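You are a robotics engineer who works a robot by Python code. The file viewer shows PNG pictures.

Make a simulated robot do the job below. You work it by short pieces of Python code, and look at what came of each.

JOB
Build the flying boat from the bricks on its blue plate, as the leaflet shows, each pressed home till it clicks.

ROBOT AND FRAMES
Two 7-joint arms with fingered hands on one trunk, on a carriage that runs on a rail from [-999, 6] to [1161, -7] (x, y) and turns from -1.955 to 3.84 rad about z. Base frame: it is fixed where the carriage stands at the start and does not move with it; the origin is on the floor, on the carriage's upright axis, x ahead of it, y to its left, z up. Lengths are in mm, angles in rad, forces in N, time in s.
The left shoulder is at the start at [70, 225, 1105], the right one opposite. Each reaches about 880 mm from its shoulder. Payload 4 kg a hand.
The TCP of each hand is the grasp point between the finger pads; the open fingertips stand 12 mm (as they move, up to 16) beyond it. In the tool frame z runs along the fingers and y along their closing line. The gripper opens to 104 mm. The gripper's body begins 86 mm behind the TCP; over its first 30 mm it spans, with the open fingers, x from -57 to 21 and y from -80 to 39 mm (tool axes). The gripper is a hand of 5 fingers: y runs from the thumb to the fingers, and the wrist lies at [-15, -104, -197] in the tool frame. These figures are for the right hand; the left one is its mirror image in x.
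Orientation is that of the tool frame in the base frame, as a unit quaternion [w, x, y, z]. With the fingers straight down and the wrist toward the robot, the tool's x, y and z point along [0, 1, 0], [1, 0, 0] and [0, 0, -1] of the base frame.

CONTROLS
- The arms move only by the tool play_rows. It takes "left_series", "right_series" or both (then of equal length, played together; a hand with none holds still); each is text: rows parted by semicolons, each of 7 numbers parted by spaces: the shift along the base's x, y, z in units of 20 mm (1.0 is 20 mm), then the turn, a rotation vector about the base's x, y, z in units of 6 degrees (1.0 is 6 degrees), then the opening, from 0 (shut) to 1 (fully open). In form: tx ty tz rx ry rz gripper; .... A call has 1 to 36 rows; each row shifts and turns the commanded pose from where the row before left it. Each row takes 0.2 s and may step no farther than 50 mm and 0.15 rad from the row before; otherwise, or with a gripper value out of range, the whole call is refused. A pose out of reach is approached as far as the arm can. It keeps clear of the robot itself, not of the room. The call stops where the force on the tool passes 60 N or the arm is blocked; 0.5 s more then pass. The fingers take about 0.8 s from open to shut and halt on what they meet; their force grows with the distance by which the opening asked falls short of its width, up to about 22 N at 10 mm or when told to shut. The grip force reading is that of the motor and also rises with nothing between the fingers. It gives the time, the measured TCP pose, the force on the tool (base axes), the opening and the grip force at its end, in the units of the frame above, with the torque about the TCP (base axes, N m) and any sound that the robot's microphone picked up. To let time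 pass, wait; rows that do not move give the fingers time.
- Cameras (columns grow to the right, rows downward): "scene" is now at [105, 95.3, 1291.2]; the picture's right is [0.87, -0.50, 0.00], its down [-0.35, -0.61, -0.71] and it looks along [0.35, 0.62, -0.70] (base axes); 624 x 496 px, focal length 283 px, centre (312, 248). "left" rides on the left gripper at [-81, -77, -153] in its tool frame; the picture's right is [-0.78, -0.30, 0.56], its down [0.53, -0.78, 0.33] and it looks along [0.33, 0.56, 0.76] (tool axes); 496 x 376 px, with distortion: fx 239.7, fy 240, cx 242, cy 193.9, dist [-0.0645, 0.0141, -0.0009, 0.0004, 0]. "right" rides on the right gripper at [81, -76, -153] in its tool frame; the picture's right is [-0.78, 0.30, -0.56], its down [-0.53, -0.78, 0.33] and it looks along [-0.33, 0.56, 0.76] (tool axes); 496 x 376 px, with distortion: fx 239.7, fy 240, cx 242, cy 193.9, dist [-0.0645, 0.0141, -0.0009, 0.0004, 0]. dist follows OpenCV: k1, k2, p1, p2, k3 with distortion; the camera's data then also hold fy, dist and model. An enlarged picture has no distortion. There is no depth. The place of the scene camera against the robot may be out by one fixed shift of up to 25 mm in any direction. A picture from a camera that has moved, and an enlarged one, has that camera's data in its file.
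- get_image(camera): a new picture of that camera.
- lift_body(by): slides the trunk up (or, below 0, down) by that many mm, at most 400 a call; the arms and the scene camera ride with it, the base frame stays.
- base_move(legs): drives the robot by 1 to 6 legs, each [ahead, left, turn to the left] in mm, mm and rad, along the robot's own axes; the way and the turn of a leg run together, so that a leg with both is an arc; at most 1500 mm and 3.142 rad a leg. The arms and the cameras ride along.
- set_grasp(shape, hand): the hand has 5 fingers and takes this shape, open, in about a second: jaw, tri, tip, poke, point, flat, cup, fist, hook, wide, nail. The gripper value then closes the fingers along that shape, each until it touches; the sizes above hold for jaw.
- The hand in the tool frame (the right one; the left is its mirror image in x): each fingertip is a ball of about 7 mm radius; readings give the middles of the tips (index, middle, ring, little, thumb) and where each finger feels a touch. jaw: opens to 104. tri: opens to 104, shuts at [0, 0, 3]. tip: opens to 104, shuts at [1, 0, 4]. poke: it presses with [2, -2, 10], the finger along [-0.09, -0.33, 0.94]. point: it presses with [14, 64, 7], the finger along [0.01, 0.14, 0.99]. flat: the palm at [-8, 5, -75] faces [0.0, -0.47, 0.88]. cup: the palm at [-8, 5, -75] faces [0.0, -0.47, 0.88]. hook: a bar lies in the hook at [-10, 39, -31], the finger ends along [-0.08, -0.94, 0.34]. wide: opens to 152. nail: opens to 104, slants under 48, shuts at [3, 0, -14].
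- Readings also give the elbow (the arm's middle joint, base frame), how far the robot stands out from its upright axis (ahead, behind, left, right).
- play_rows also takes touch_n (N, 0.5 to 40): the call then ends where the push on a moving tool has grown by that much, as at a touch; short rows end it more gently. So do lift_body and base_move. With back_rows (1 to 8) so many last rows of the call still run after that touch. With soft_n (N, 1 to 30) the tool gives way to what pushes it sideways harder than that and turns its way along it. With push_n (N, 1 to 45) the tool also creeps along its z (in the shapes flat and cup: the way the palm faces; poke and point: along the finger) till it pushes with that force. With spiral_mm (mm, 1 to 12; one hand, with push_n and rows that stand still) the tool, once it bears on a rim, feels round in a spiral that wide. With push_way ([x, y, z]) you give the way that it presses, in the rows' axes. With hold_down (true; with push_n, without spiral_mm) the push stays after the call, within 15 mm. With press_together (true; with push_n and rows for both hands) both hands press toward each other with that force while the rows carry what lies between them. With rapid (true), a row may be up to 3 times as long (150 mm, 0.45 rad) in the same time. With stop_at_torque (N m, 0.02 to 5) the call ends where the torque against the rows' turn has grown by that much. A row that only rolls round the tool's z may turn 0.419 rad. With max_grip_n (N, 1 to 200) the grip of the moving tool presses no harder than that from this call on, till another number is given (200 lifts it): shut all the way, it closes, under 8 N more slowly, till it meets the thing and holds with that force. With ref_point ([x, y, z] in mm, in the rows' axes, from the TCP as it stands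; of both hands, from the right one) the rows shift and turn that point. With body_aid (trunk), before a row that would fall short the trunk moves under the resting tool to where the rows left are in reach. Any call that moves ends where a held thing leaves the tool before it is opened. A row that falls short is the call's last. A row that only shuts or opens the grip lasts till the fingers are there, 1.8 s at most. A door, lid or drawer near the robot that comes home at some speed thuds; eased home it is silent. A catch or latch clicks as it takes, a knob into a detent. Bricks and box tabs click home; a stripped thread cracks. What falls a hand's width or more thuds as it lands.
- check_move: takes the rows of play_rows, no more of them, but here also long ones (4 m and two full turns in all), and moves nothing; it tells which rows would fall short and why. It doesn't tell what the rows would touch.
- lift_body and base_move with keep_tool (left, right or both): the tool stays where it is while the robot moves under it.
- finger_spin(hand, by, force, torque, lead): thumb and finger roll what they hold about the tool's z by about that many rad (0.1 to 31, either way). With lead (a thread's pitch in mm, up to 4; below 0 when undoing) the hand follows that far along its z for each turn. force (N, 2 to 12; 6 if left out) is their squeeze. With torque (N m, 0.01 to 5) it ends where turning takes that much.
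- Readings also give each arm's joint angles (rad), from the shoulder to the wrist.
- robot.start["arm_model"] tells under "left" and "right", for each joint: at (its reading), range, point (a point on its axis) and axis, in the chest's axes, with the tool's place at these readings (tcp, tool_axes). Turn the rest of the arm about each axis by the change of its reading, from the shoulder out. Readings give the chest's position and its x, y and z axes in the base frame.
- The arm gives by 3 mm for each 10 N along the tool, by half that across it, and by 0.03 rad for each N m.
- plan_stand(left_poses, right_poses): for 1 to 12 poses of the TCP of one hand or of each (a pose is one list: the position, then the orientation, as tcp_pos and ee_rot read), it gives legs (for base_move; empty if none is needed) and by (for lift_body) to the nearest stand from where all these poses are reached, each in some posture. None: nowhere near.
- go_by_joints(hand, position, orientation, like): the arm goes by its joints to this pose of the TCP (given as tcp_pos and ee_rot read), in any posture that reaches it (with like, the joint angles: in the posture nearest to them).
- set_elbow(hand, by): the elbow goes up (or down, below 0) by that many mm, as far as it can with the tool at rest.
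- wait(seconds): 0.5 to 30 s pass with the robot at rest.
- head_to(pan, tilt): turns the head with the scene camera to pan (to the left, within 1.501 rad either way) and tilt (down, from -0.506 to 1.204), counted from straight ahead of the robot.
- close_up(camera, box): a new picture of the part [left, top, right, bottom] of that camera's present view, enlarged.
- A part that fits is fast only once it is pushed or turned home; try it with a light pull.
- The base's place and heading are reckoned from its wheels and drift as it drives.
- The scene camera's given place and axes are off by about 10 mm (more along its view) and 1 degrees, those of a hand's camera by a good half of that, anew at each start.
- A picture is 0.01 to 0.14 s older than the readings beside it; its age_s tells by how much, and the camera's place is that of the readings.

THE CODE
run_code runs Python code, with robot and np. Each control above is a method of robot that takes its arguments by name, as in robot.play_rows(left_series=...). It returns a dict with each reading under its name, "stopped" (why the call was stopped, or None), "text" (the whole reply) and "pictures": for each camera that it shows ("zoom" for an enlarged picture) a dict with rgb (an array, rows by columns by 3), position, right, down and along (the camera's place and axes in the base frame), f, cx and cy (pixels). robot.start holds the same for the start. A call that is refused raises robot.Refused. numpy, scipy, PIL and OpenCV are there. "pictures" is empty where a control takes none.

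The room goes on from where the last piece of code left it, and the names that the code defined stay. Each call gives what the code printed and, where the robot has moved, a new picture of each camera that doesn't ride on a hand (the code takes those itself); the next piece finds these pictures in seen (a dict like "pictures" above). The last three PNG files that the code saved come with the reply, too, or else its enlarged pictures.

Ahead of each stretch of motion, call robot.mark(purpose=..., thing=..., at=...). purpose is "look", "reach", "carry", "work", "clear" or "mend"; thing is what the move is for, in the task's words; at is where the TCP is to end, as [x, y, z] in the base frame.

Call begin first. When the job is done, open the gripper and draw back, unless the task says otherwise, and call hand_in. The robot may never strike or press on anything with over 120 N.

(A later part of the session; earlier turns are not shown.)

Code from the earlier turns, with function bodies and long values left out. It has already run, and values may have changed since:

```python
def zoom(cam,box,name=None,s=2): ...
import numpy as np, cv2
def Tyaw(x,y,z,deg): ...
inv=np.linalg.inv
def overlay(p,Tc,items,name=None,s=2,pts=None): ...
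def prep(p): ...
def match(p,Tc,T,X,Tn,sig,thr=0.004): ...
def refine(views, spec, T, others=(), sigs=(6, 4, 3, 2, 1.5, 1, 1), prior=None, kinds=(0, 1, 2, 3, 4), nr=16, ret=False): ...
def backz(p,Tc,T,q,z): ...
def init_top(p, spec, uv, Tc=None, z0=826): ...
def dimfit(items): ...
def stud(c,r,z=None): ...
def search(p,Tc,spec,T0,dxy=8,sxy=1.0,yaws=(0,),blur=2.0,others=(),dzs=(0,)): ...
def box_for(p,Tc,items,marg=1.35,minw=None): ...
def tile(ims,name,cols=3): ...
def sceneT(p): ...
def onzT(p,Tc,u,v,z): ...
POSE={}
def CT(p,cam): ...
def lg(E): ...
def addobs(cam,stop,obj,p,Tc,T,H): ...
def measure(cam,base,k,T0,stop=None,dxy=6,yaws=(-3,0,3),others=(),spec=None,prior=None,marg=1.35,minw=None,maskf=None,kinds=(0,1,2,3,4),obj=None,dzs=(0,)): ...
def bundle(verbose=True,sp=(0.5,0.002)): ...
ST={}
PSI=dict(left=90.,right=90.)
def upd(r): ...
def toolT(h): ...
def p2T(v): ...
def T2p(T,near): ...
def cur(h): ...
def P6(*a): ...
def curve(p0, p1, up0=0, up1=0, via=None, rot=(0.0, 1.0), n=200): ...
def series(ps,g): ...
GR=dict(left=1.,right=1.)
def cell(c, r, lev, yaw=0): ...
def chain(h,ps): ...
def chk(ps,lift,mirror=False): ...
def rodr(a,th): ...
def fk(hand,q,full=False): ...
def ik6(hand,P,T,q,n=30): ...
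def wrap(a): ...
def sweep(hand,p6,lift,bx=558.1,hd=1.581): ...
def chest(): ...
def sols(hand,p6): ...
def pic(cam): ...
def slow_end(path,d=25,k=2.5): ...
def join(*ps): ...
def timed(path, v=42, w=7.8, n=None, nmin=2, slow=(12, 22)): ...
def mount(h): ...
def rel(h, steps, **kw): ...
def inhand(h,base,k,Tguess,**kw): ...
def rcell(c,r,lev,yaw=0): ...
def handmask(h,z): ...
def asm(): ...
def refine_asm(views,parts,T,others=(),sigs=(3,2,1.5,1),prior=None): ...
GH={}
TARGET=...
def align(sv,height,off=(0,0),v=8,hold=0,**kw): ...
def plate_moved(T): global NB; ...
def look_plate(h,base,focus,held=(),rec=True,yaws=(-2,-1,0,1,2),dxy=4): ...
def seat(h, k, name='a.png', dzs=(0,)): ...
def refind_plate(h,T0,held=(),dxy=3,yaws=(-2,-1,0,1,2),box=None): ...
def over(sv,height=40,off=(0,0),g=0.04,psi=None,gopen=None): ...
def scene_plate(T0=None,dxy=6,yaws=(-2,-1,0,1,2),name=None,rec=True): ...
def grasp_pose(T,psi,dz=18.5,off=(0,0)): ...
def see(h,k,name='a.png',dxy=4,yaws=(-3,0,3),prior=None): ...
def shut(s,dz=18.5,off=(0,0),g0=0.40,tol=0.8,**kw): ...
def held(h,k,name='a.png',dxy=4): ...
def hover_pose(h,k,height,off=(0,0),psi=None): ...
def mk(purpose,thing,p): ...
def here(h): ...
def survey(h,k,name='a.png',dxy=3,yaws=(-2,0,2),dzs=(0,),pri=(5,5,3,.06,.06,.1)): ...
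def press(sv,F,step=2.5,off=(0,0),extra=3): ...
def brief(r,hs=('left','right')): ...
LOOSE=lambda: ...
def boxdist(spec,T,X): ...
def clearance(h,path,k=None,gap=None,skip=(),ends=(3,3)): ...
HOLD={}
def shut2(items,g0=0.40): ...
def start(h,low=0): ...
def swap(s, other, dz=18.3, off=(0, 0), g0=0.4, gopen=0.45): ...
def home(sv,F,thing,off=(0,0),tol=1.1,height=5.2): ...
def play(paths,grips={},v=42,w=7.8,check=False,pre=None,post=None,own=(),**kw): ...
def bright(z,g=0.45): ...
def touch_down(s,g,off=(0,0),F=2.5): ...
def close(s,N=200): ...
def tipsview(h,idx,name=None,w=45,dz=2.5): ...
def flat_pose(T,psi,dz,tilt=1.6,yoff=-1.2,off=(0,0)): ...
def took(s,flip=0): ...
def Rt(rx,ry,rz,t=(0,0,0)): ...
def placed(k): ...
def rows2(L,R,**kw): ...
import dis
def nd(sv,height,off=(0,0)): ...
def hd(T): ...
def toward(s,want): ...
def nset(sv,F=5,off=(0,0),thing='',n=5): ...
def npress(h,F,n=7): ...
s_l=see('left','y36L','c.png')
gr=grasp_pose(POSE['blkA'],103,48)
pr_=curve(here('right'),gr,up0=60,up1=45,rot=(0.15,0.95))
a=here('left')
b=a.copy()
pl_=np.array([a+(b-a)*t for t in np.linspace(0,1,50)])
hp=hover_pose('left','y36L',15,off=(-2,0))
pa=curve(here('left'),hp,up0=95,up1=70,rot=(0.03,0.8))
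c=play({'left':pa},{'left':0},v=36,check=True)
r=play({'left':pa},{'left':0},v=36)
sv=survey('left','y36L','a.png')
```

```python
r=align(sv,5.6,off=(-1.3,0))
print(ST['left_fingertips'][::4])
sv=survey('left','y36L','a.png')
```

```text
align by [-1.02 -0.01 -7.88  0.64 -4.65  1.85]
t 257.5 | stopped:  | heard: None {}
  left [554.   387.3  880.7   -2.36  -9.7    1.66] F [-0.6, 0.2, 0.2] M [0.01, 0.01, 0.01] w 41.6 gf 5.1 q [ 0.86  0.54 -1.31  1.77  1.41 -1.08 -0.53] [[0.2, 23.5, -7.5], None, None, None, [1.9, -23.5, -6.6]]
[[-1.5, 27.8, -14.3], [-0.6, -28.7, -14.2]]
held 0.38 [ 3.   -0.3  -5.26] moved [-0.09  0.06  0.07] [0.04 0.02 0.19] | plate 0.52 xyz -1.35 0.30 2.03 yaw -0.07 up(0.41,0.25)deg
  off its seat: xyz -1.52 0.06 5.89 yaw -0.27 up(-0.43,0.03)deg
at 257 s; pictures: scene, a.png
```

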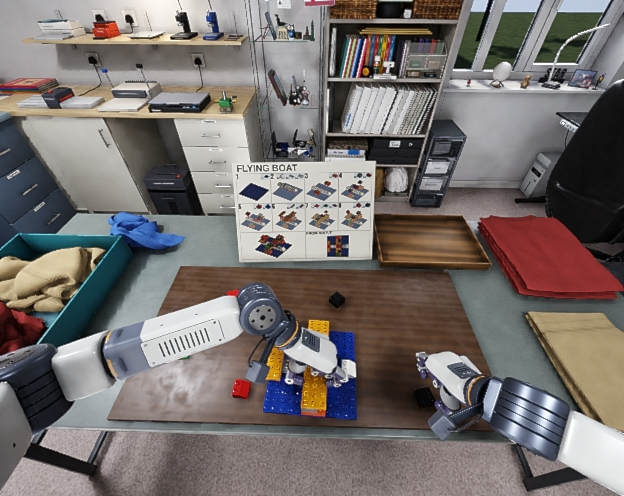

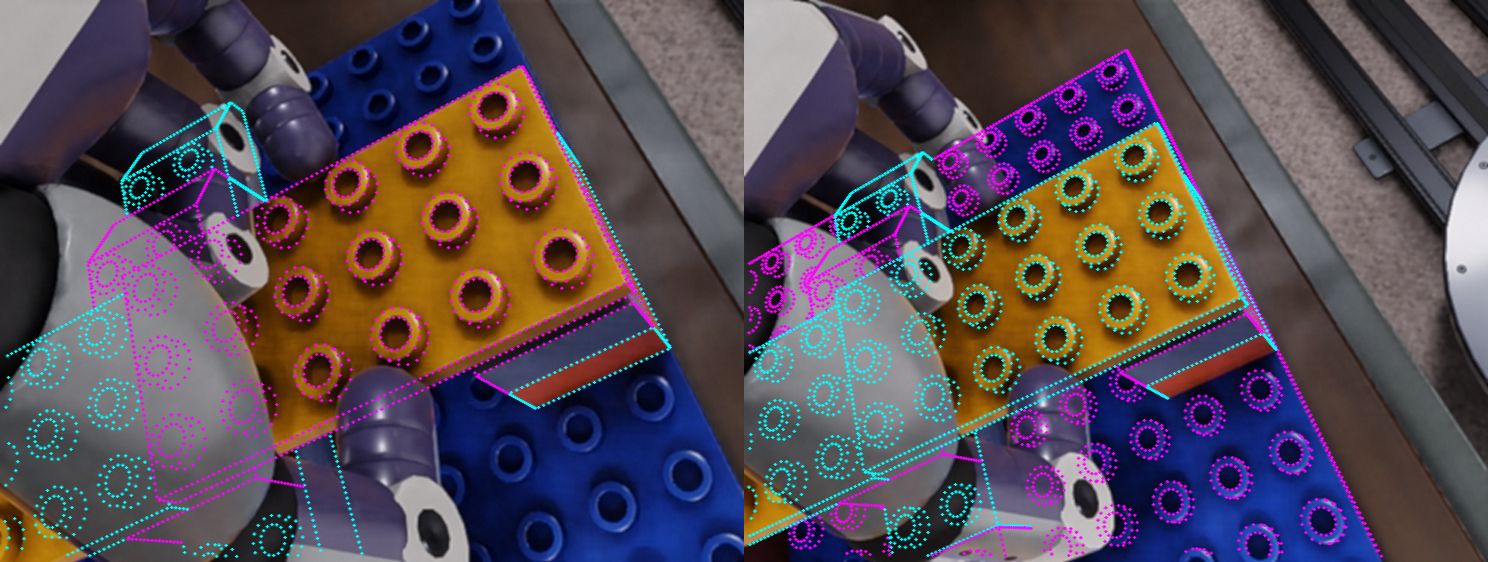

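```python
robot.mark(purpose='work',thing='yellow 3x6 plate (near wing)',at=[554,389,875])
d,dy=nd(sv,sv['E'][2,3],(-0.15,0)); print(d,dy)
r=rel('left',[(d[0]*.25,d[1]*.25,-0.9,0,0,dy,0),(d[0]*.6,d[1]*.6,-0.3,0),(d[0]*.15,d[1]*.15,-0.6,0)]+[(0,0,-1.3,0)]*4,touch_n=5)
print(ST['left_fingertips'][::4])
sv=survey('left','y36L','a.png')
```

```text
[ 0.13  1.37 -0.01] 0.27068966068760264
t 259.5 | stopped: stopped in row 7 (left hand): the force on the tool changed by as much as was asked; the c | heard: None {}
  left [555.6  390.5  878.2   -1.71  -9.63   1.69] F [-0.6, 0.5, 0.6] M [-0.03, -0.02, -0.08] w 41.8 gf 4.7 q [ 0.85  0.54 -1.31  1.77  1.4  -1.08 -0.52] [[-0.2, 23.0, -8.2], None, None, None, [2.4, -24.1, -7.9]]
[[-1.5, 27.8, -14.3], [-0.6, -28.7, -14.2]]
held 0.38 [ 3.07 -0.25 -5.51] moved [ 0.11 -0.05  0.23] [ 0.41  0.24 -0.24] | plate 0.54 xyz -0.58 -0.47 0.88 yaw 0.06 up(0.40,0.35)deg
  off its seat: xyz -0.09 0.01 3.21 yaw -0.07 up(-0.20,-0.37)deg
at 260 s; pictures: scene, a.png
```

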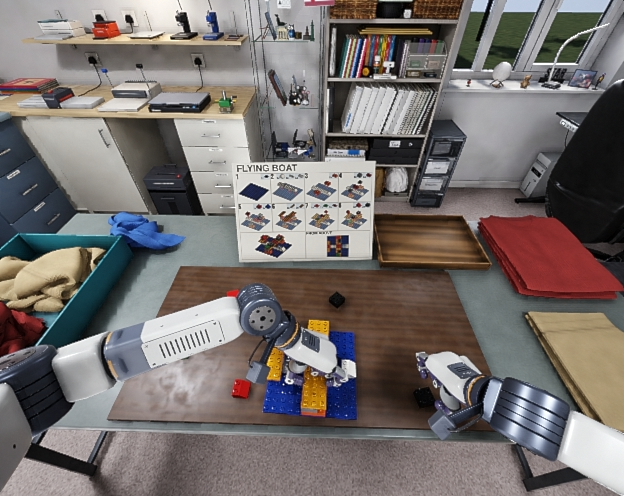

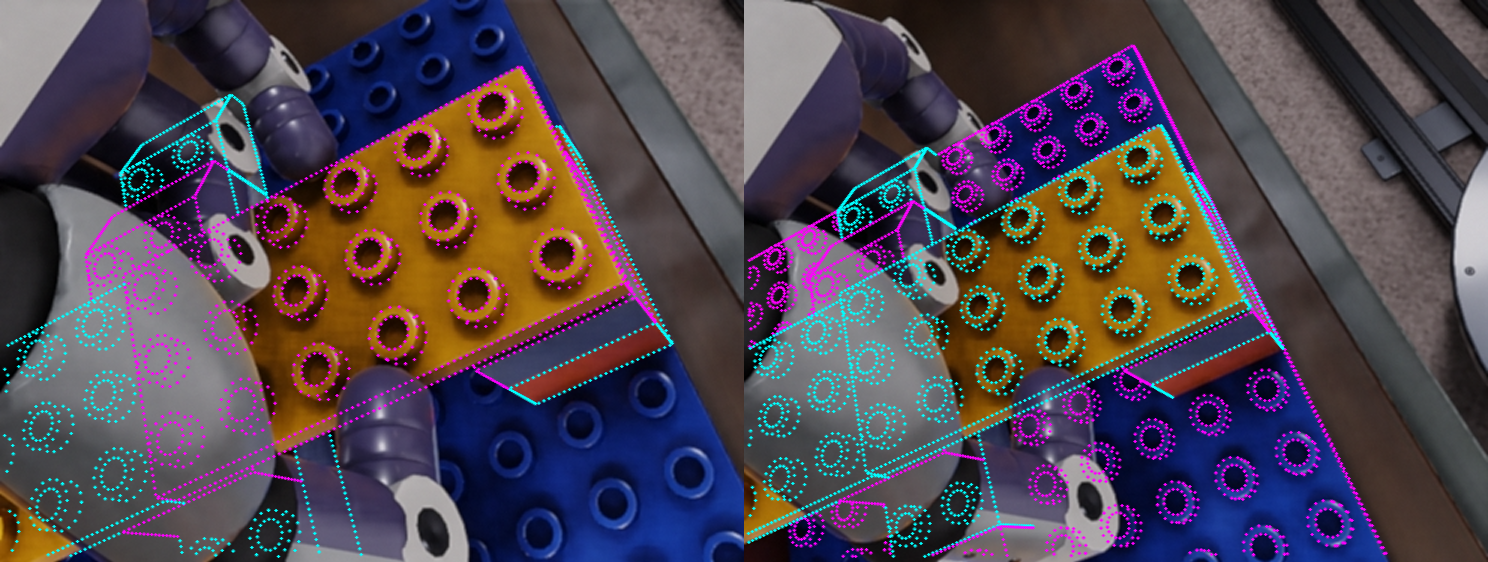

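```python
r=rel('left',[(0,0,-0.4,0),(0,0,-0.8,0)]+[(0,0,-2.4,0)]*4+[(0,0,-1.8,0)]*6,touch_n=28,max_grip_n=22)
print(r['left_fingertips'][::4])
sv=survey('left','y36L','a.png',dzs=(0,-2))
```

```text
t 262.4 | stopped:  | heard: None {}
  left [557.4  388.9  869.6   -2.03  -9.16   0.57] F [-2.2, -1.3, 25.2] M [0.05, -0.29, -0.06] w 43.4 gf 5.2 q [ 0.83  0.53 -1.31  1.74  1.4  -1.05 -0.56] [[-0.1, 22.5, -13.0], None, None, None, [-2.6, -25.0, -13.7]]
[[-2.9, 27.1, -17.7], [-1.7, -30.6, -14.7]]
held 0.37 [  1.88  -1.67 -11.89] moved [-0.12  1.36  6.51] [ 5.06 -0.28  0.06] | plate 0.53 xyz -0.79 0.10 0.95 yaw -0.14 up(0.34,0.30)deg
  off its seat: xyz 0.00 -0.14 1.03 yaw -0.13 up(-1.05,-4.39)deg
at 262 s; pictures: scene, a.png
```

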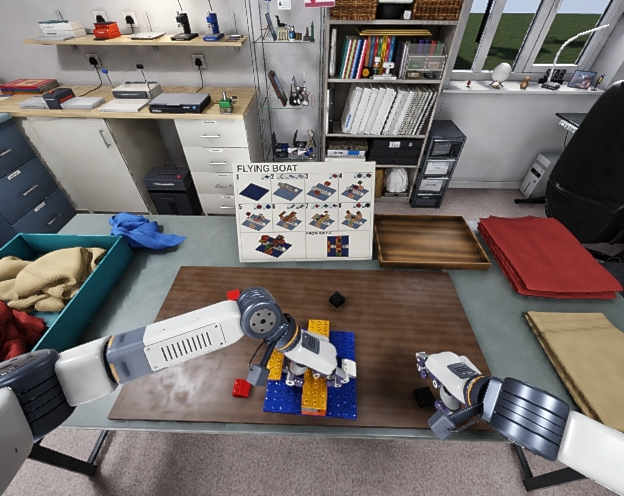

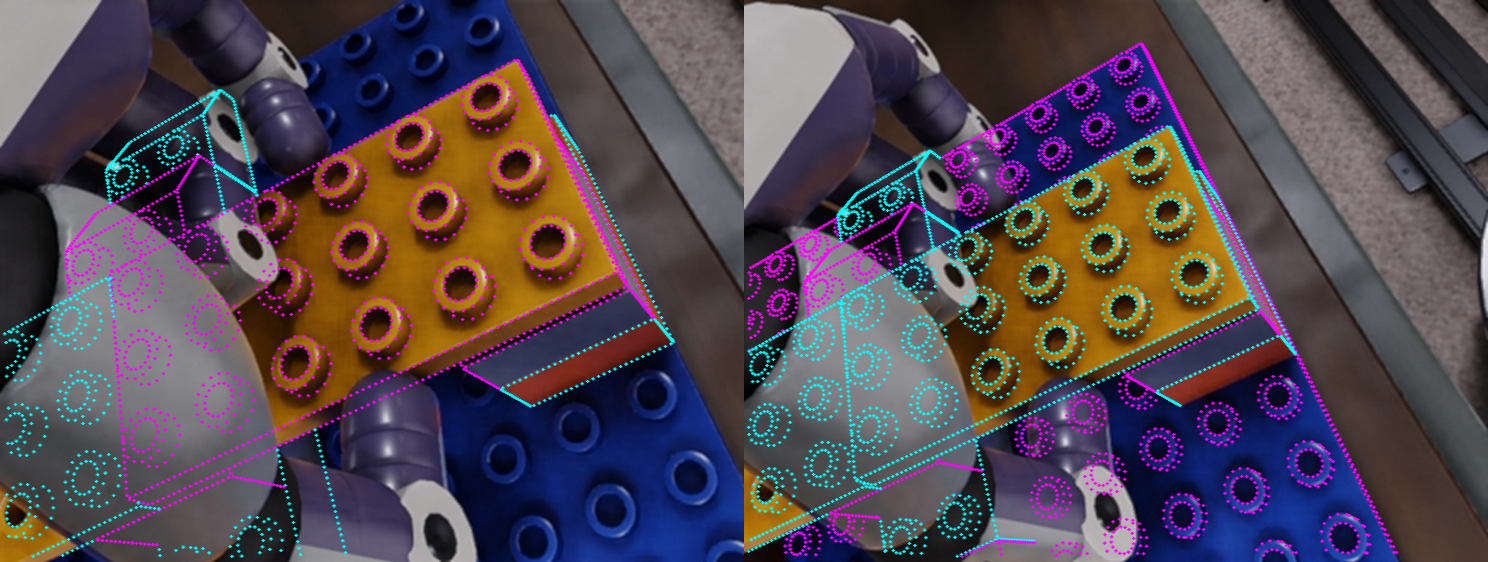

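```python
robot.mark(purpose='mend',thing='yellow 3x6 plate (near wing)',at=[556,389,890])
r=rel('left',[(0,0,5,0),(0,0,5,0),(0,0,0.5,0.46),(0,0,1.5,0.46),(0,0,0,0.46)],max_grip_n=200)
print(r['left_fingertips'][::4])
HOLD['left']=None
sv=survey('left','y36L','a.png',dzs=(0,2,4))
```

```text
t 264.0 | stopped:  | heard: None {}
  left [554.5  390.8  871.6   -1.87  -9.56   1.13] F [0.2, -0.1, 7.1] M [0.04, -0.14, 0.0] w 47.0 gf 0.1 q [ 0.84  0.53 -1.31  1.75  1.4  -1.06 -0.55] [[-0.1, 22.9, -11.7], None, None, None, None]
[[-1.5, 27.6, -17.3], [-1.9, -31.5, -14.5]]
held 0.38 [  2.37  -1.01 -10.49] moved [ 0.25 -0.77 -1.41] [-0.55 -0.45  0.  ] | plate 0.55 xyz -0.49 -0.32 1.12 yaw 0.07 up(0.38,0.27)deg
  off its seat: xyz 0.01 0.06 1.15 yaw -0.06 up(-1.10,-4.49)deg
at 264 s; pictures: scene, a.png
```

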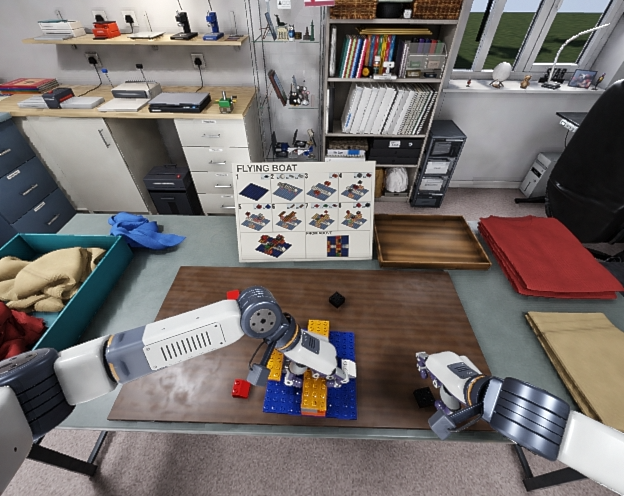

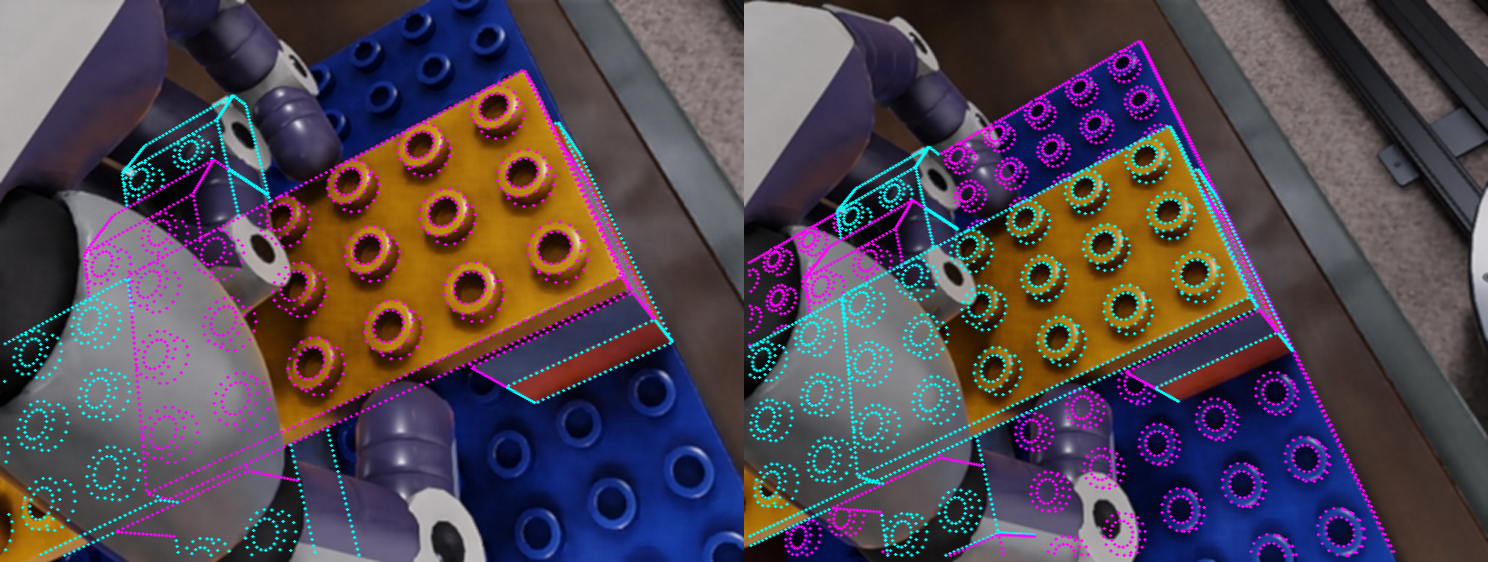

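```python
a=T2p(sv['Tt'],PSI['left']); print(a)
b=a.copy(); b[2]+=10; b[4]=0
print(series([a,b],0.3)); print(series([a,b,b],[0.3,0.1]) )
print(p2T(a)); print(inv(sv['Tp']@TARGET['y36L'])@sv['Tt'])
```

```text
[555.42 388.94 871.13  -1.8   -9.59   1.22]
0.0000 0.0000 0.5000 1.5983 -0.0005 -0.0170 0.3000
0.0000 0.0000 0.5000 1.5983 -0.0005 -0.0170 0.3000; 0.0000 0.0000 0.0000 0.0000 0.0000 0.0000 0.1000
[[  0.03   1.    -0.02 555.42]
 [  0.99  -0.03  -0.17 388.94]
 [ -0.17  -0.02  -0.99 871.13]
 [  0.     0.     0.     1.  ]]
[[ 0.99  0.02 -0.16 -4.02]
 [ 0.02 -1.    0.01 -0.92]
 [-0.16 -0.01 -0.99 -8.82]
 [ 0.    0.    0.    1.  ]]
at 264 s; pictures: none, as the robot has not moved
```

```python
def seatpose(sv,xyz,psi_rel=None):
    Ts=sv['Tp']@TARGET[sv['k']]
    p=(Ts@np.array([*xyz,1]))[:3]
    a=T2p(sv['Tt'],PSI[sv['h']])
    return np.array([*p,a[3],0,0])
a=T2p(sv['Tt'],PSI['left']); a[2]-=3.0
b=seatpose(sv,(0,5,9))
def mix(a,b,uxy,uz,ur): 
    p=a.copy(); p[:2]+=uxy*(b-a)[:2]; p[2]+=uz*(b-a)[2]; p[3:]+=ur*(b-a)[3:]; return p
ps=[a,mix(a,b,0.05,0.22,0),mix(a,b,0.1,0.55,0),mix(a,b,0.15,0.95,0.1),mix(a,b,0.5,1.08,0.5),mix(a,b,0.9,1.05,0.9),b]
robot.mark(purpose='mend',thing='yellow 3x6 plate (near wing)',at=[float(v) for v in b[:3]])
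r=robot.play_rows(left_series=series(ps,[0.46,0.46,0.46,0.3,0.06,0.06])); upd(r); GR['left']=0.06; brief(r)
print(r['left_fingertips'][::4])
ss=seat('left','y36L','a.png',dzs=(0,1.5,3))
z=zoom('scene',[255,320,365,430],'c.png',2)
```

```text
t 265.8 | stopped:  | heard: None {}
  left [548.2  394.   889.    -1.78  -0.4    0.41] F [-0.3, 0.2, -0.1] M [0.03, -0.01, -0.03] w 39.4 gf 0.0 q [ 0.83  0.6  -1.3   1.9   1.24 -1.01 -0.48] 
  right [784.1  380.9  880.5  103.21  -0.58   0.05] F [0.5, -0.2, 0.3] M [0.03, -0.02, -0.03] w 41.5 gf 0.1 q [ 0.07  1.11 -0.72  2.32  0.31 -1.04  0.92] 
[[-1.3, 31.0, -13.6], [-2.1, -15.5, -14.9]]
piece 0.37 plate 0.54 xyz 1.76 -0.50 0.08 yaw 0.03 up(0.11,0.11)deg
  off its seat: xyz 0.22 -0.24 1.38 yaw 0.01 up(-1.09,-4.55)deg
  tool over seat [0.71 8.16 9.5 ]
at 267 s; pictures: scene, a.png, c.png
```

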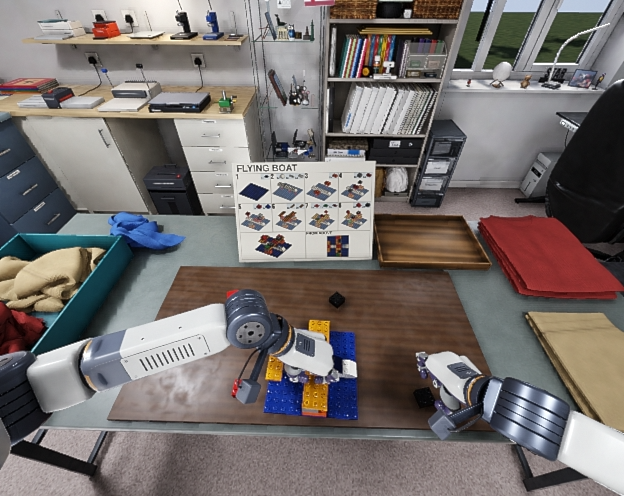

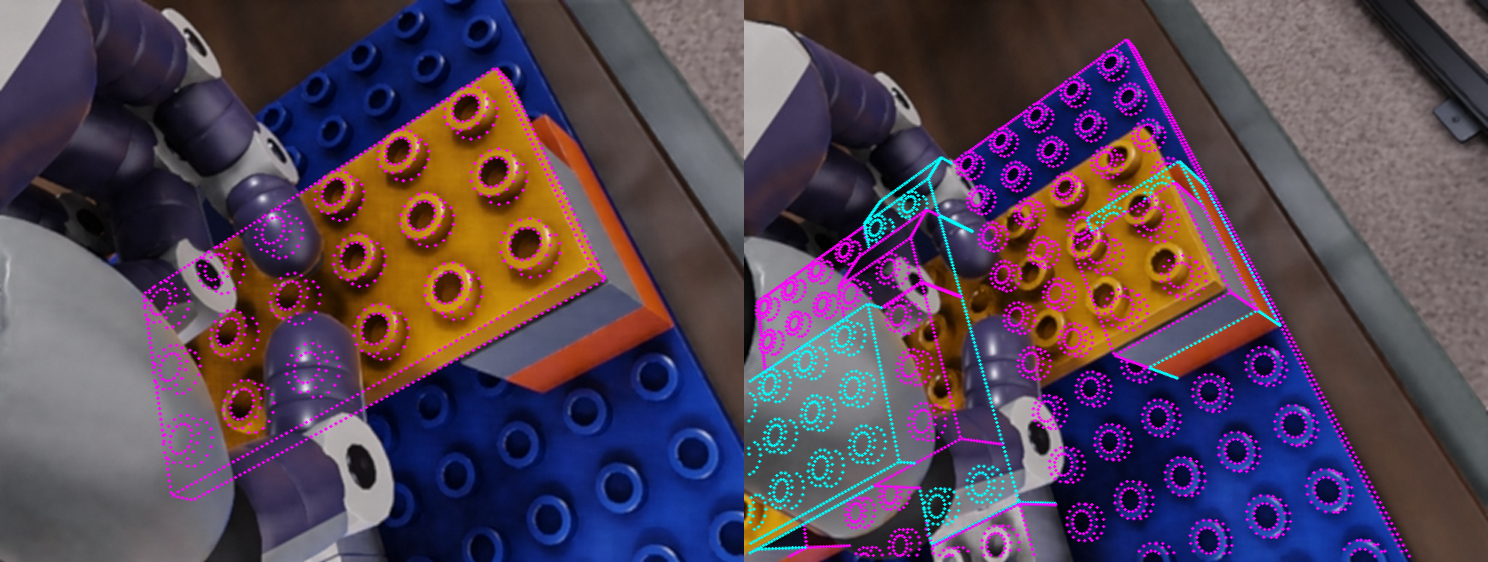

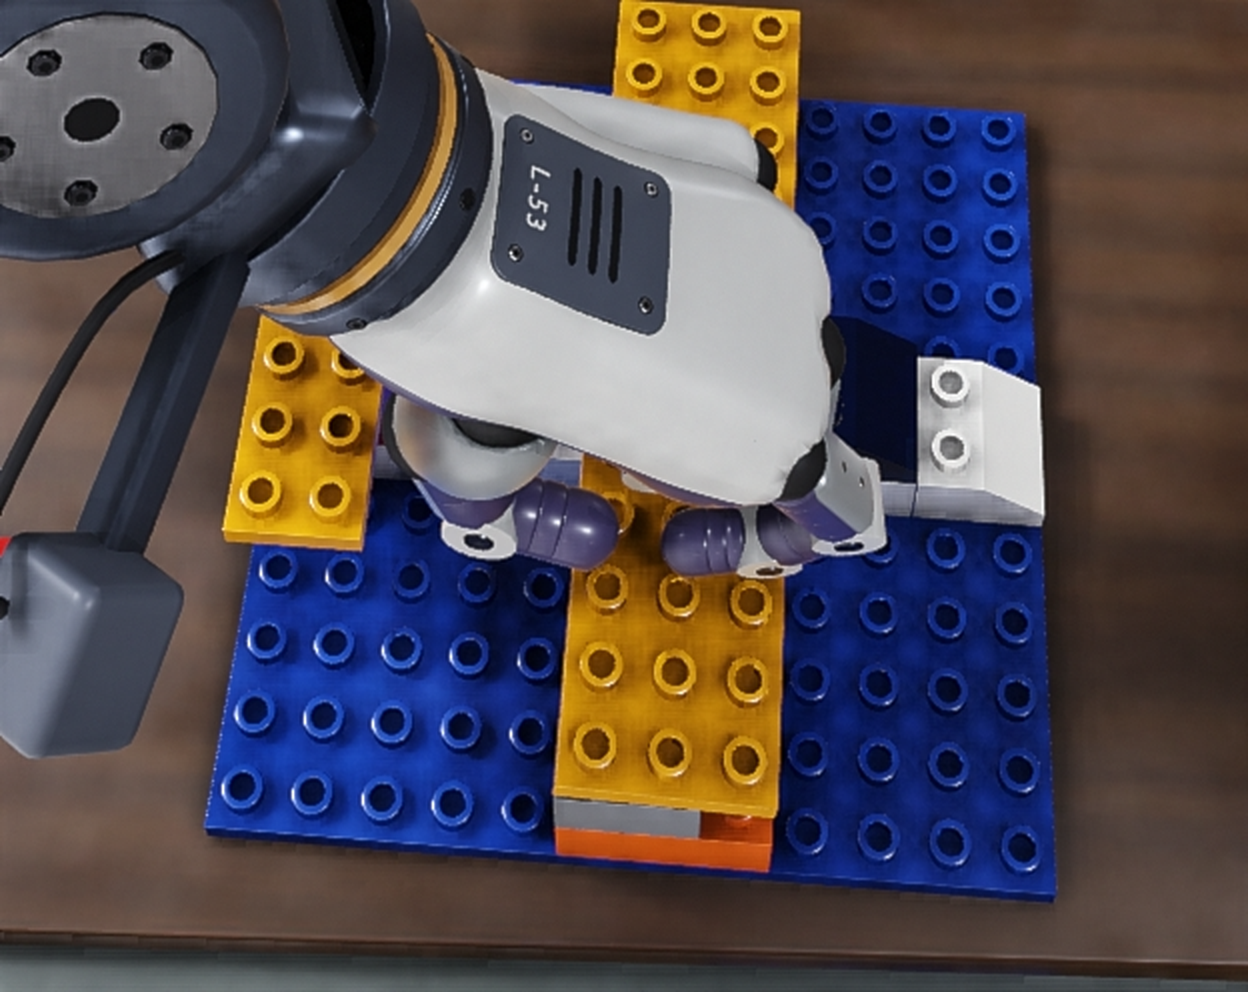

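```python
robot.mark(purpose='work',thing='yellow 3x6 plate (near wing)',at=[551,394,877])
r=rel('left',[(1.5,0,-2.5,0.06),(1.5,0,-2.5,0.06)]+[(0,0,-2.5,0.06)]*5+[(0,0,-2.0,0.06)]*9,touch_n=28)
print(r['left_fingertips'][::4])
ss=seat('left','y36L','a.png',dzs=(0,1.5))
```

```text
t 270.4 | stopped: stopped in row 15 (left hand): the force on the tool changed by as much as was asked; the  | heard: click {}
  left [556.8  395.7  875.7   -1.78  -0.09  -0.57] F [0.0, -1.0, 5.3] M [-0.05, -0.01, -0.03] w 5.5 gf 6.4 q [ 0.81  0.58 -1.31  1.86  1.23 -0.98 -0.51] [[-8.0, 2.2, -12.5], None, None, None, [-1.7, -1.4, -11.5]]
[[-4.0, 5.6, -17.3], [-3.4, -7.0, -18.3]]
piece 0.33 plate 0.55 xyz 1.25 -0.92 1.23 yaw 0.10 up(0.19,0.22)deg
  off its seat: xyz 0.07 -0.21 -0.13 yaw -0.04 up(-0.17,0.50)deg
  tool over seat [ 3.24 -0.48 -2.61]
at 270 s; pictures: scene, a.png
```

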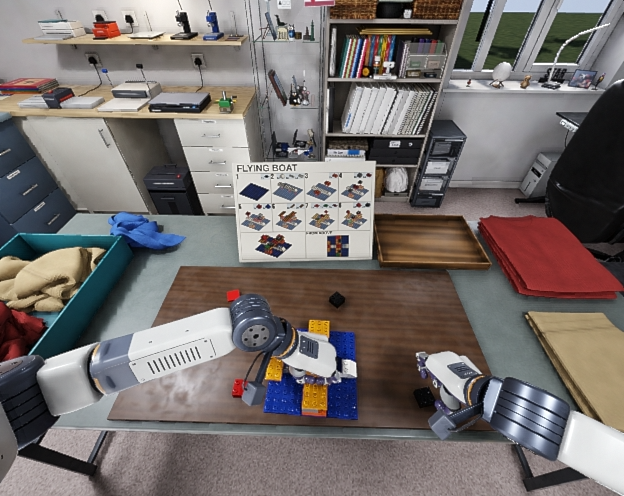

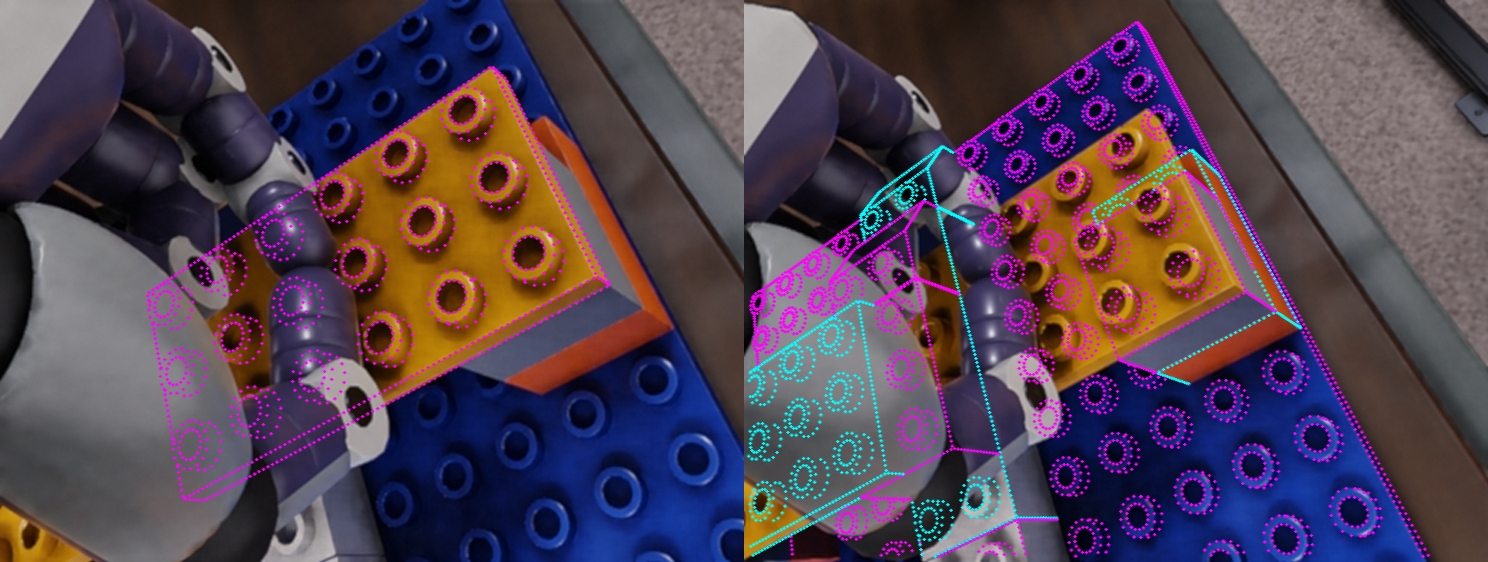

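```python
placed('y36L')
import io,contextlib
def dump(f):
    ins=[i for i in dis.get_instructions(f) if i.opname not in ('RESUME','PRECALL','PUSH_NULL','CACHE','COPY','SWAP','POP_TOP')]
    print(f.__name__,' '.join((str(i.argrepr) if i.argrepr else i.opname) for i in ins)[:2500])
dump(play); dump(start)
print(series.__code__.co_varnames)
scene_plate()
z=zoom('scene',[60,270,270,430],'a.png',2)
```

```text
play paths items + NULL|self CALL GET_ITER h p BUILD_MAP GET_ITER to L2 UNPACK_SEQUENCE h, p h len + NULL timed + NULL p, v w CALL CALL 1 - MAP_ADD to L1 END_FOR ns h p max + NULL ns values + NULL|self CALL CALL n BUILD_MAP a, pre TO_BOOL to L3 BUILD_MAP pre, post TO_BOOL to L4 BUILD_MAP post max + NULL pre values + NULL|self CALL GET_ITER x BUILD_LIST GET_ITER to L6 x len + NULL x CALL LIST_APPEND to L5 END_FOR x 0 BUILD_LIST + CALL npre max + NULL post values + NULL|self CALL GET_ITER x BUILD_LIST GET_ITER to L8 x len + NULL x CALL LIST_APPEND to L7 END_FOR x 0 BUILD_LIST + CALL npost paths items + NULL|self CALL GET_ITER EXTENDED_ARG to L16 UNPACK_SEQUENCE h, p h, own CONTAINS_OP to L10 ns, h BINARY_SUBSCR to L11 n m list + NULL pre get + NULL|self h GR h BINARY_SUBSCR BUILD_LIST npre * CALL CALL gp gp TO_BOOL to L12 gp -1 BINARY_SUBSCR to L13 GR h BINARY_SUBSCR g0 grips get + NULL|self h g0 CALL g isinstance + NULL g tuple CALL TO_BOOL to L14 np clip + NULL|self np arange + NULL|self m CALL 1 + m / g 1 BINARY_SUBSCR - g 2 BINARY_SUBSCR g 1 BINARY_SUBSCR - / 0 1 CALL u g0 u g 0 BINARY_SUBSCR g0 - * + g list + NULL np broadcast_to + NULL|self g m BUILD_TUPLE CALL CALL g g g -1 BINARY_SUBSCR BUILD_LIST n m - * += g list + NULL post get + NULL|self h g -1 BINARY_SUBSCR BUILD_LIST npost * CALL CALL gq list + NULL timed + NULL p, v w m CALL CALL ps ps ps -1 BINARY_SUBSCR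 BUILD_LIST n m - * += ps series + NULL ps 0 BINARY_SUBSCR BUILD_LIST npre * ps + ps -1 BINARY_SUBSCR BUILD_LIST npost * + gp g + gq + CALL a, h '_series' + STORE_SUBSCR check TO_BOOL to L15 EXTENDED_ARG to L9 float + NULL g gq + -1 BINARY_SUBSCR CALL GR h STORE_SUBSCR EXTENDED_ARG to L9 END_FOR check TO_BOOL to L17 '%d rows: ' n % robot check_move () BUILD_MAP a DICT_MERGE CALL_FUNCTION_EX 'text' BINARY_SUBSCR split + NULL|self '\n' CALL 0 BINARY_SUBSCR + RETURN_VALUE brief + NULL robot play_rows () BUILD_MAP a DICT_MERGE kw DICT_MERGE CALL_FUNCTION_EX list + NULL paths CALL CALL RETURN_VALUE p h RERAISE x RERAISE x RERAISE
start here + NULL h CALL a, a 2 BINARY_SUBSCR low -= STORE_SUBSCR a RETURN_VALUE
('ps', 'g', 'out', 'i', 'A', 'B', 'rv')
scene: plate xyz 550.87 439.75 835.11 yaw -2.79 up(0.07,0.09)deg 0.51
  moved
at 270 s; pictures: a.png
```

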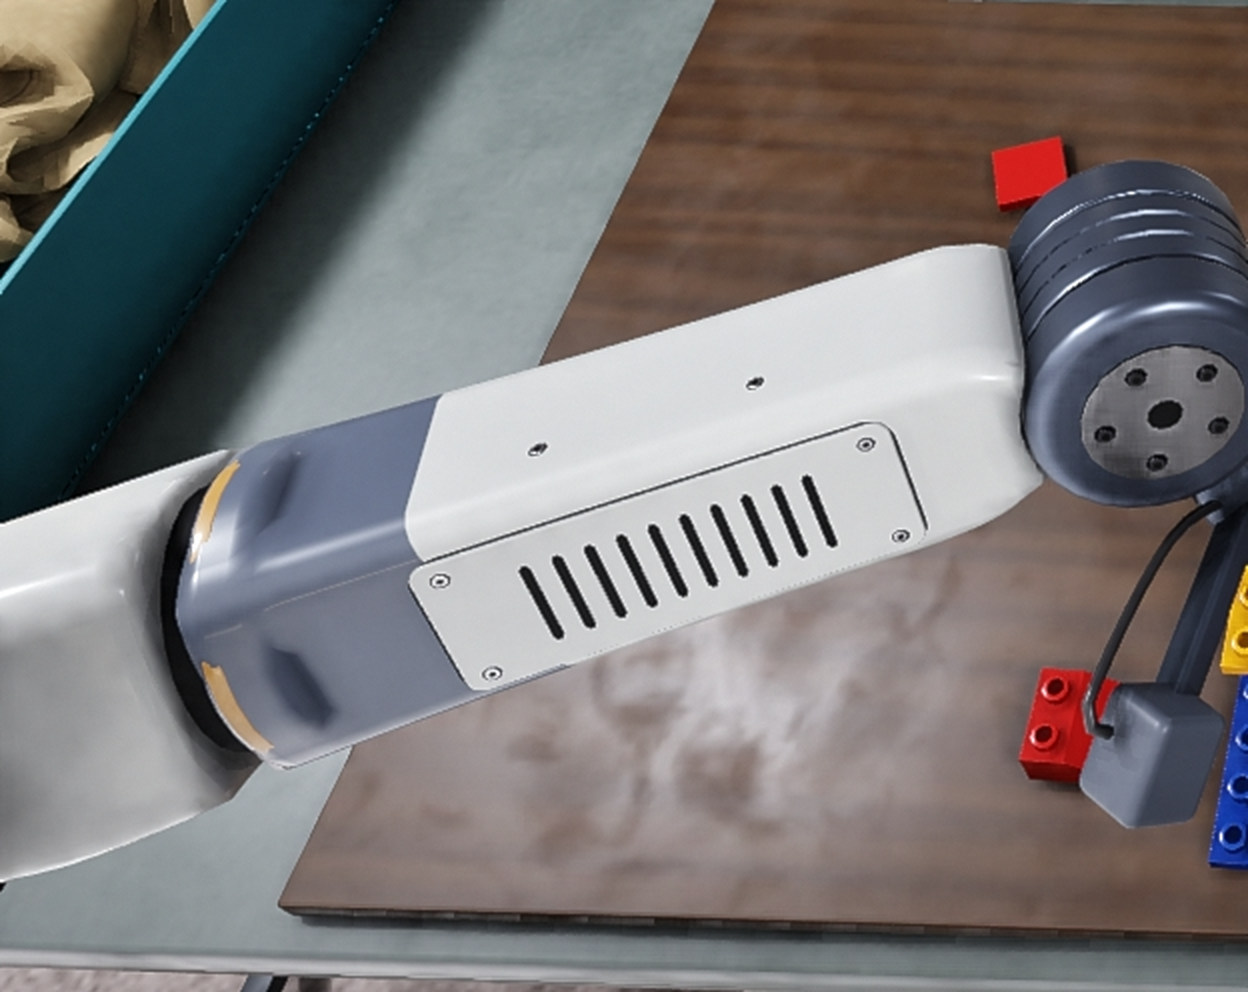

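```python
def go(h,pre,goal,g,up0=40,up1=45,rot=(0.05,0.85),v=42,ramp=(0.2,0.7),low=0,check=False,k=None,via=None,**kw):
    p=start(h,low); ps=[p.copy()]; gs=[]
    for dz,gg in pre:
        p=p.copy(); p[2]+=dz; ps.append(p); gs.append(gg)
    path=curve(p,np.array(goal,float),up0=up0,up1=up1,rot=rot,via=via)
    tt=list(timed(path,v,7.8))[1:]
    g0=gs[-1] if gs else GR[h]
    u=np.clip(((np.arange(len(tt))+1)/len(tt)-ramp[0])/(ramp[1]-ramp[0]),0,1)
    ps+=tt; gs+=list(g0+u*(g-g0))
    a={h+'_series':series(ps,gs)}
    if check:
        print(np.round(np.array(ps)[:,:4],1)); print(clearance(h,path,k,56))
        return robot.check_move(**a)['text'].split('\n')[0]
    r=robot.play_rows(**a,**kw); upd(r); GR[h]=g; brief(r,(h,)); return r
gl=grasp_pose(POSE['gt'],4,5)
print(gl)
c=go('left',[(7,0.06),(11,0.06)],gl,0.42,up0=45,up1=70,low=2.5,check=True); print(c)
assert 'every row' in c
mk('reach','green tile',gl)
r=go('left',[(7,0.06),(11,0.06)],gl,0.42,up0=45,up1=70,low=2.5)
print(r['left_fingertips'][::4])
s_l=see('left','gt','a.png')
```

```text
[241.17 471.63 838.94   4.64   0.     0.  ]
[[557.  395.5 874.9  -1.8]
 [557.  395.5 881.9  -1.8]
 [557.  395.5 892.9  -1.8]
 [547.6 397.8 904.5  -1.7]
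 [517.9 404.9 912.2  -1. ]
 [477.9 414.6 914.5   0. ]
 [437.8 424.2 913.    1. ]
 [398.  433.8 908.9   2.1]
 [358.4 443.4 902.4   3. ]
 [319.4 452.8 893.    3.9]
 [281.7 461.9 879.5   4.5]
 [257.7 467.7 865.6   4.6]
 [247.5 470.1 855.7   4.6]
 [242.1 471.4 845.4   4.6]
 [241.2 471.6 838.9   4.6]]
['y26 11.2 (tip at 46 of 355)', 'y36L 5.4 (tip at 3 of 355)', 'gt 9.3 (tip at 340 of 355)']
every row is in reach
t 271.5 | stopped: stopped in row 3 (left hand): the held thing left the tool; the commanded pose is now the  | heard: None {}
  left [556.6  397.8  886.1   -1.62  -0.17  -0.48] F [0.4, -0.5, 0.8] M [0.01, 0.0, -0.01] w 6.6 gf 0.0 q [ 0.82  0.58 -1.3   1.88  1.23 -1.   -0.49] 
[[-3.4, 10.3, -13.8], [-3.6, -10.6, -15.8]]
Traceback (most recent call last):
  File "code143", line 23, in <module>
    s_l=see('left','gt','a.png')
ValueError: matmul: Input operand 1 does not have enough dimensions (has 0, gufunc core with signature (n?,k),(k,m?)->(n?,m?) requires 1)
at 272 s; pictures: scene, 805_zoom.png
```

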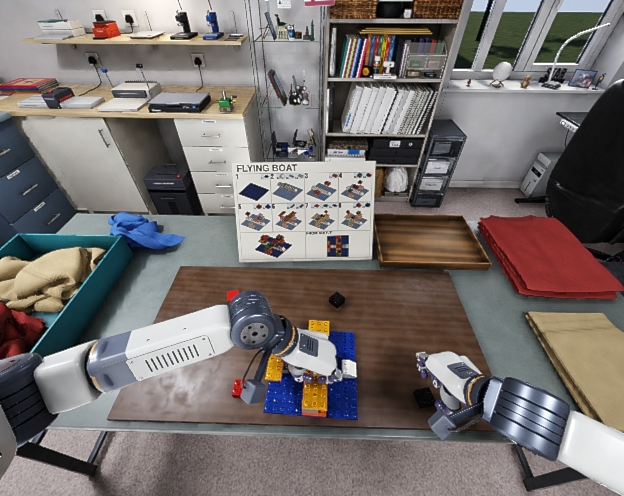

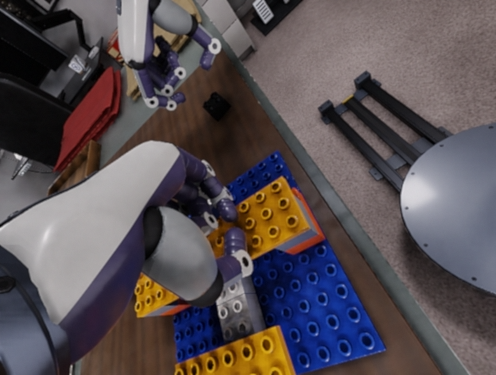

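```python
GR['left']=0.06
ss=seat('left','y36L','b.png')
r=go('left',[(7,0.1)],gl,0.42,up0=45,up1=70)
print(r['left_fingertips'][::4])
if not r['stopped']: s_l=see('left','gt','a.png')
```

```text
piece 0.35 plate 0.58 xyz -0.81 1.15 0.42 yaw 0.02 up(0.24,-0.01)deg
  off its seat: xyz 0.18 -0.26 -0.21 yaw -0.04 up(-0.25,0.51)deg
  tool over seat [3.58 0.03 5.89]
t 274.6 | stopped:  | heard: None {}
  left [240.1  471.4  838.8    4.37   0.08   0.08] F [0.1, -0.5, 0.7] M [0.03, 0.0, 0.02] w 44.0 gf 0.0 q [ 0.69  1.03 -1.06  1.45  1.86 -1.06 -1.42] 
[[-1.2, 28.3, -14.0], [-0.7, -28.6, -15.1]]
seen 0.47 gt xyz 242.28 473.60 834.08 yaw 4.61 up(-0.22,-0.61)deg | in tool [2.23 1.29 5.53] psi-yaw -0.24
at 275 s; pictures: scene, b.png, a.png
```

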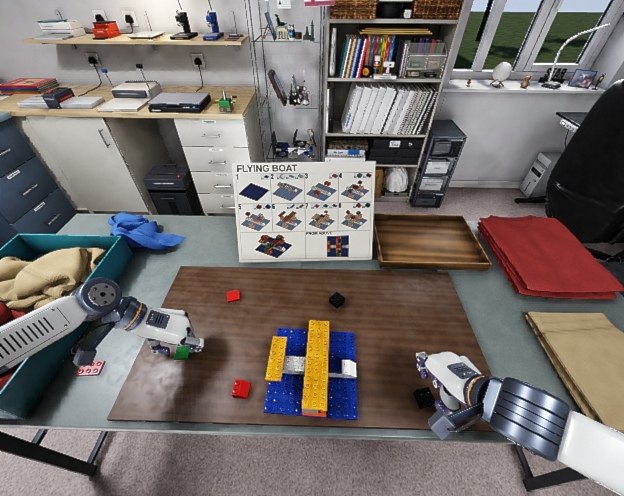

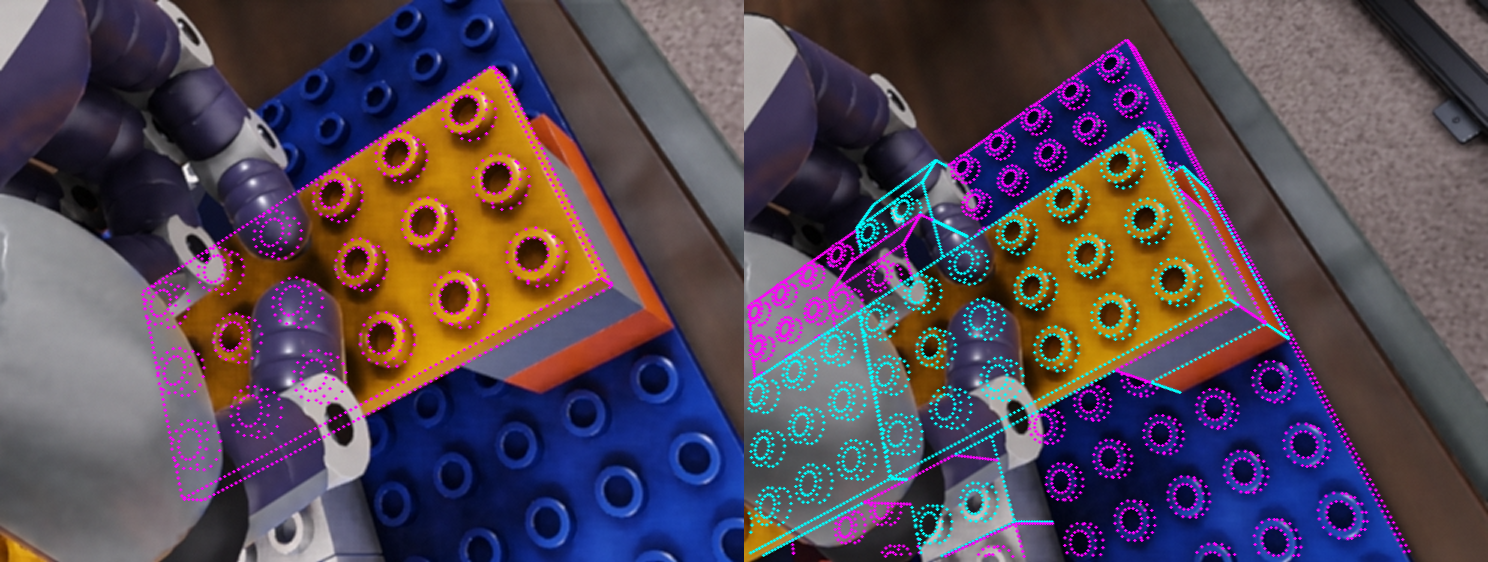

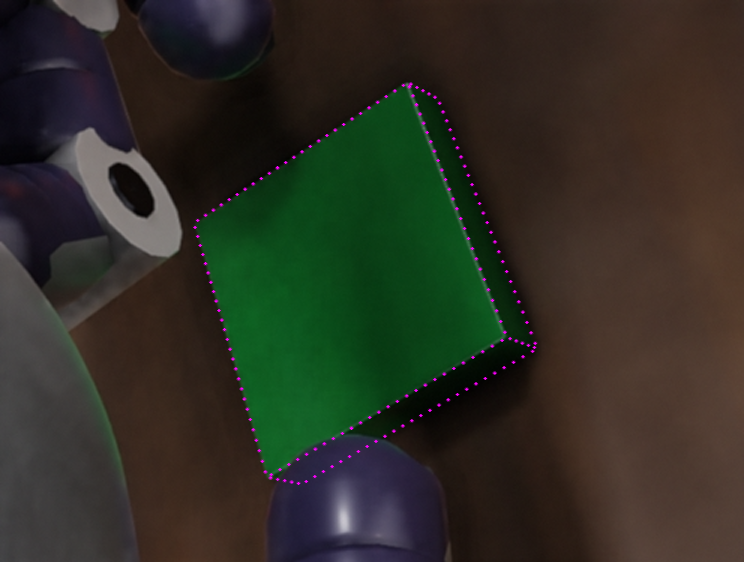

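```python
def sink(s,want,g,zc=-5.7):
    e,ey=toward(s,want); gz=(inv(s['Tt'])@s['T'])[2,3]; dz=zc-gz
    print('sink',e[:2],ey,dz); assert abs(ey)<6 and abs(dz)<20
    return rel(s['h'],[(e[0]*.6,e[1]*.6,dz*.35,0,0,ey*.7,g),(e[0]*.4,e[1]*.4,dz*.4,0,0,ey*.3,g),(0,0,dz*.25,g)])
r=sink(s_l,(1.0,-0.1),0.38)
print(r['left_fingertips'][::4])
s_l=see('left','gt','a.png')
```

```text
sink [1.29 1.34] 0.23918696440075848 -11.230119546103833
t 275.4 | stopped:  | heard: None {}
  left [242.1  474.2  829.2    4.94  -0.01   0.16] F [-1.0, -0.1, 0.2] M [-0.01, 0.02, 0.01] w 39.8 gf 0.1 q [ 0.68  1.01 -1.06  1.42  1.85 -1.04 -1.43] 
[[-0.7, 26.5, -12.6], [-1.9, -28.0, -15.0]]
seen 0.42 gt xyz 241.85 472.03 834.59 yaw 4.65 up(-0.13,-0.71)deg | in tool [ 0.53 -0.32 -5.29] psi-yaw 0.26
at 275 s; pictures: scene, a.png
```

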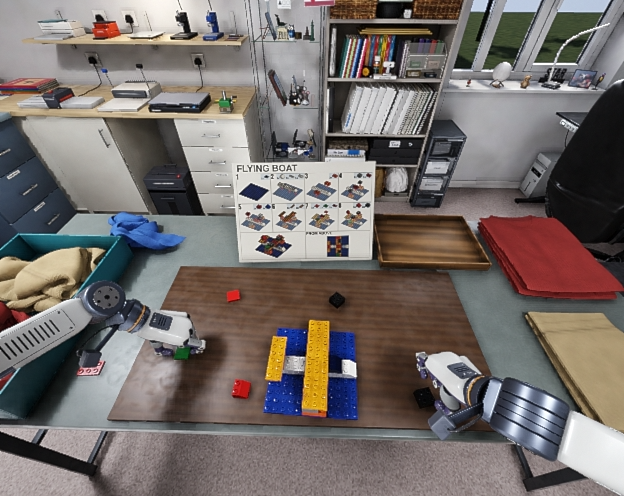

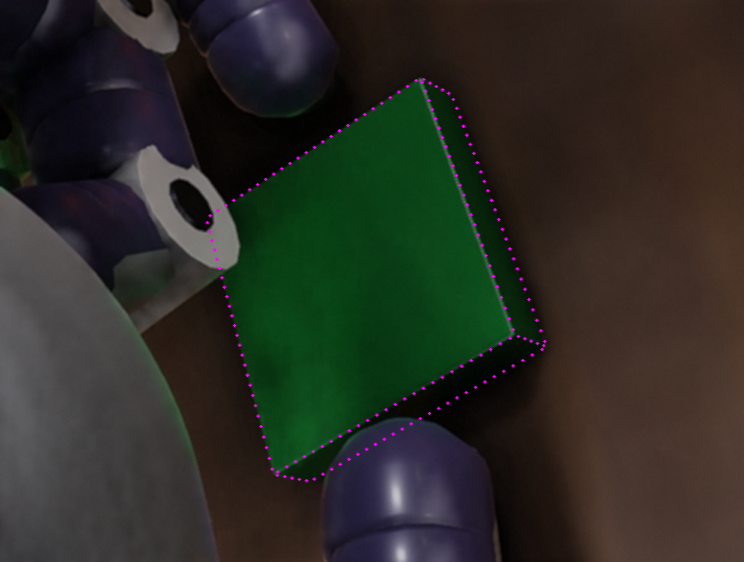

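```python
r=rel('left',[(0,0,-1.3,0.38),(0,0,0,0)],max_grip_n=14)
print(r['left_fingertips'][::4])
s_l=see('left','gt','a.png')
took(s_l,0)
print(hover_pose('left','gt',9))
```

```text
t 276.9 | stopped:  | heard: None {}
  left [241.9  474.3  828.8    4.78  -0.01   0.16] F [-0.8, 0.5, 2.3] M [-0.02, 0.0, 0.0] w 25.7 gf 7.9 q [ 0.68  1.01 -1.06  1.42  1.85 -1.04 -1.44] [[1.8, 14.8, -7.6], None, None, None, [0.7, -17.4, -8.6]]
[[-2.0, 19.9, -12.5], [-2.5, -22.2, -15.3]]
seen 0.35 gt xyz 241.13 471.85 834.43 yaw 4.25 up(-0.14,-0.82)deg | in tool [ 0.28 -0.88 -5.46] psi-yaw 0.63
[547.82 359.46 888.59  -2.16  -0.76   0.3 ]
at 277 s; pictures: scene, a.png
```

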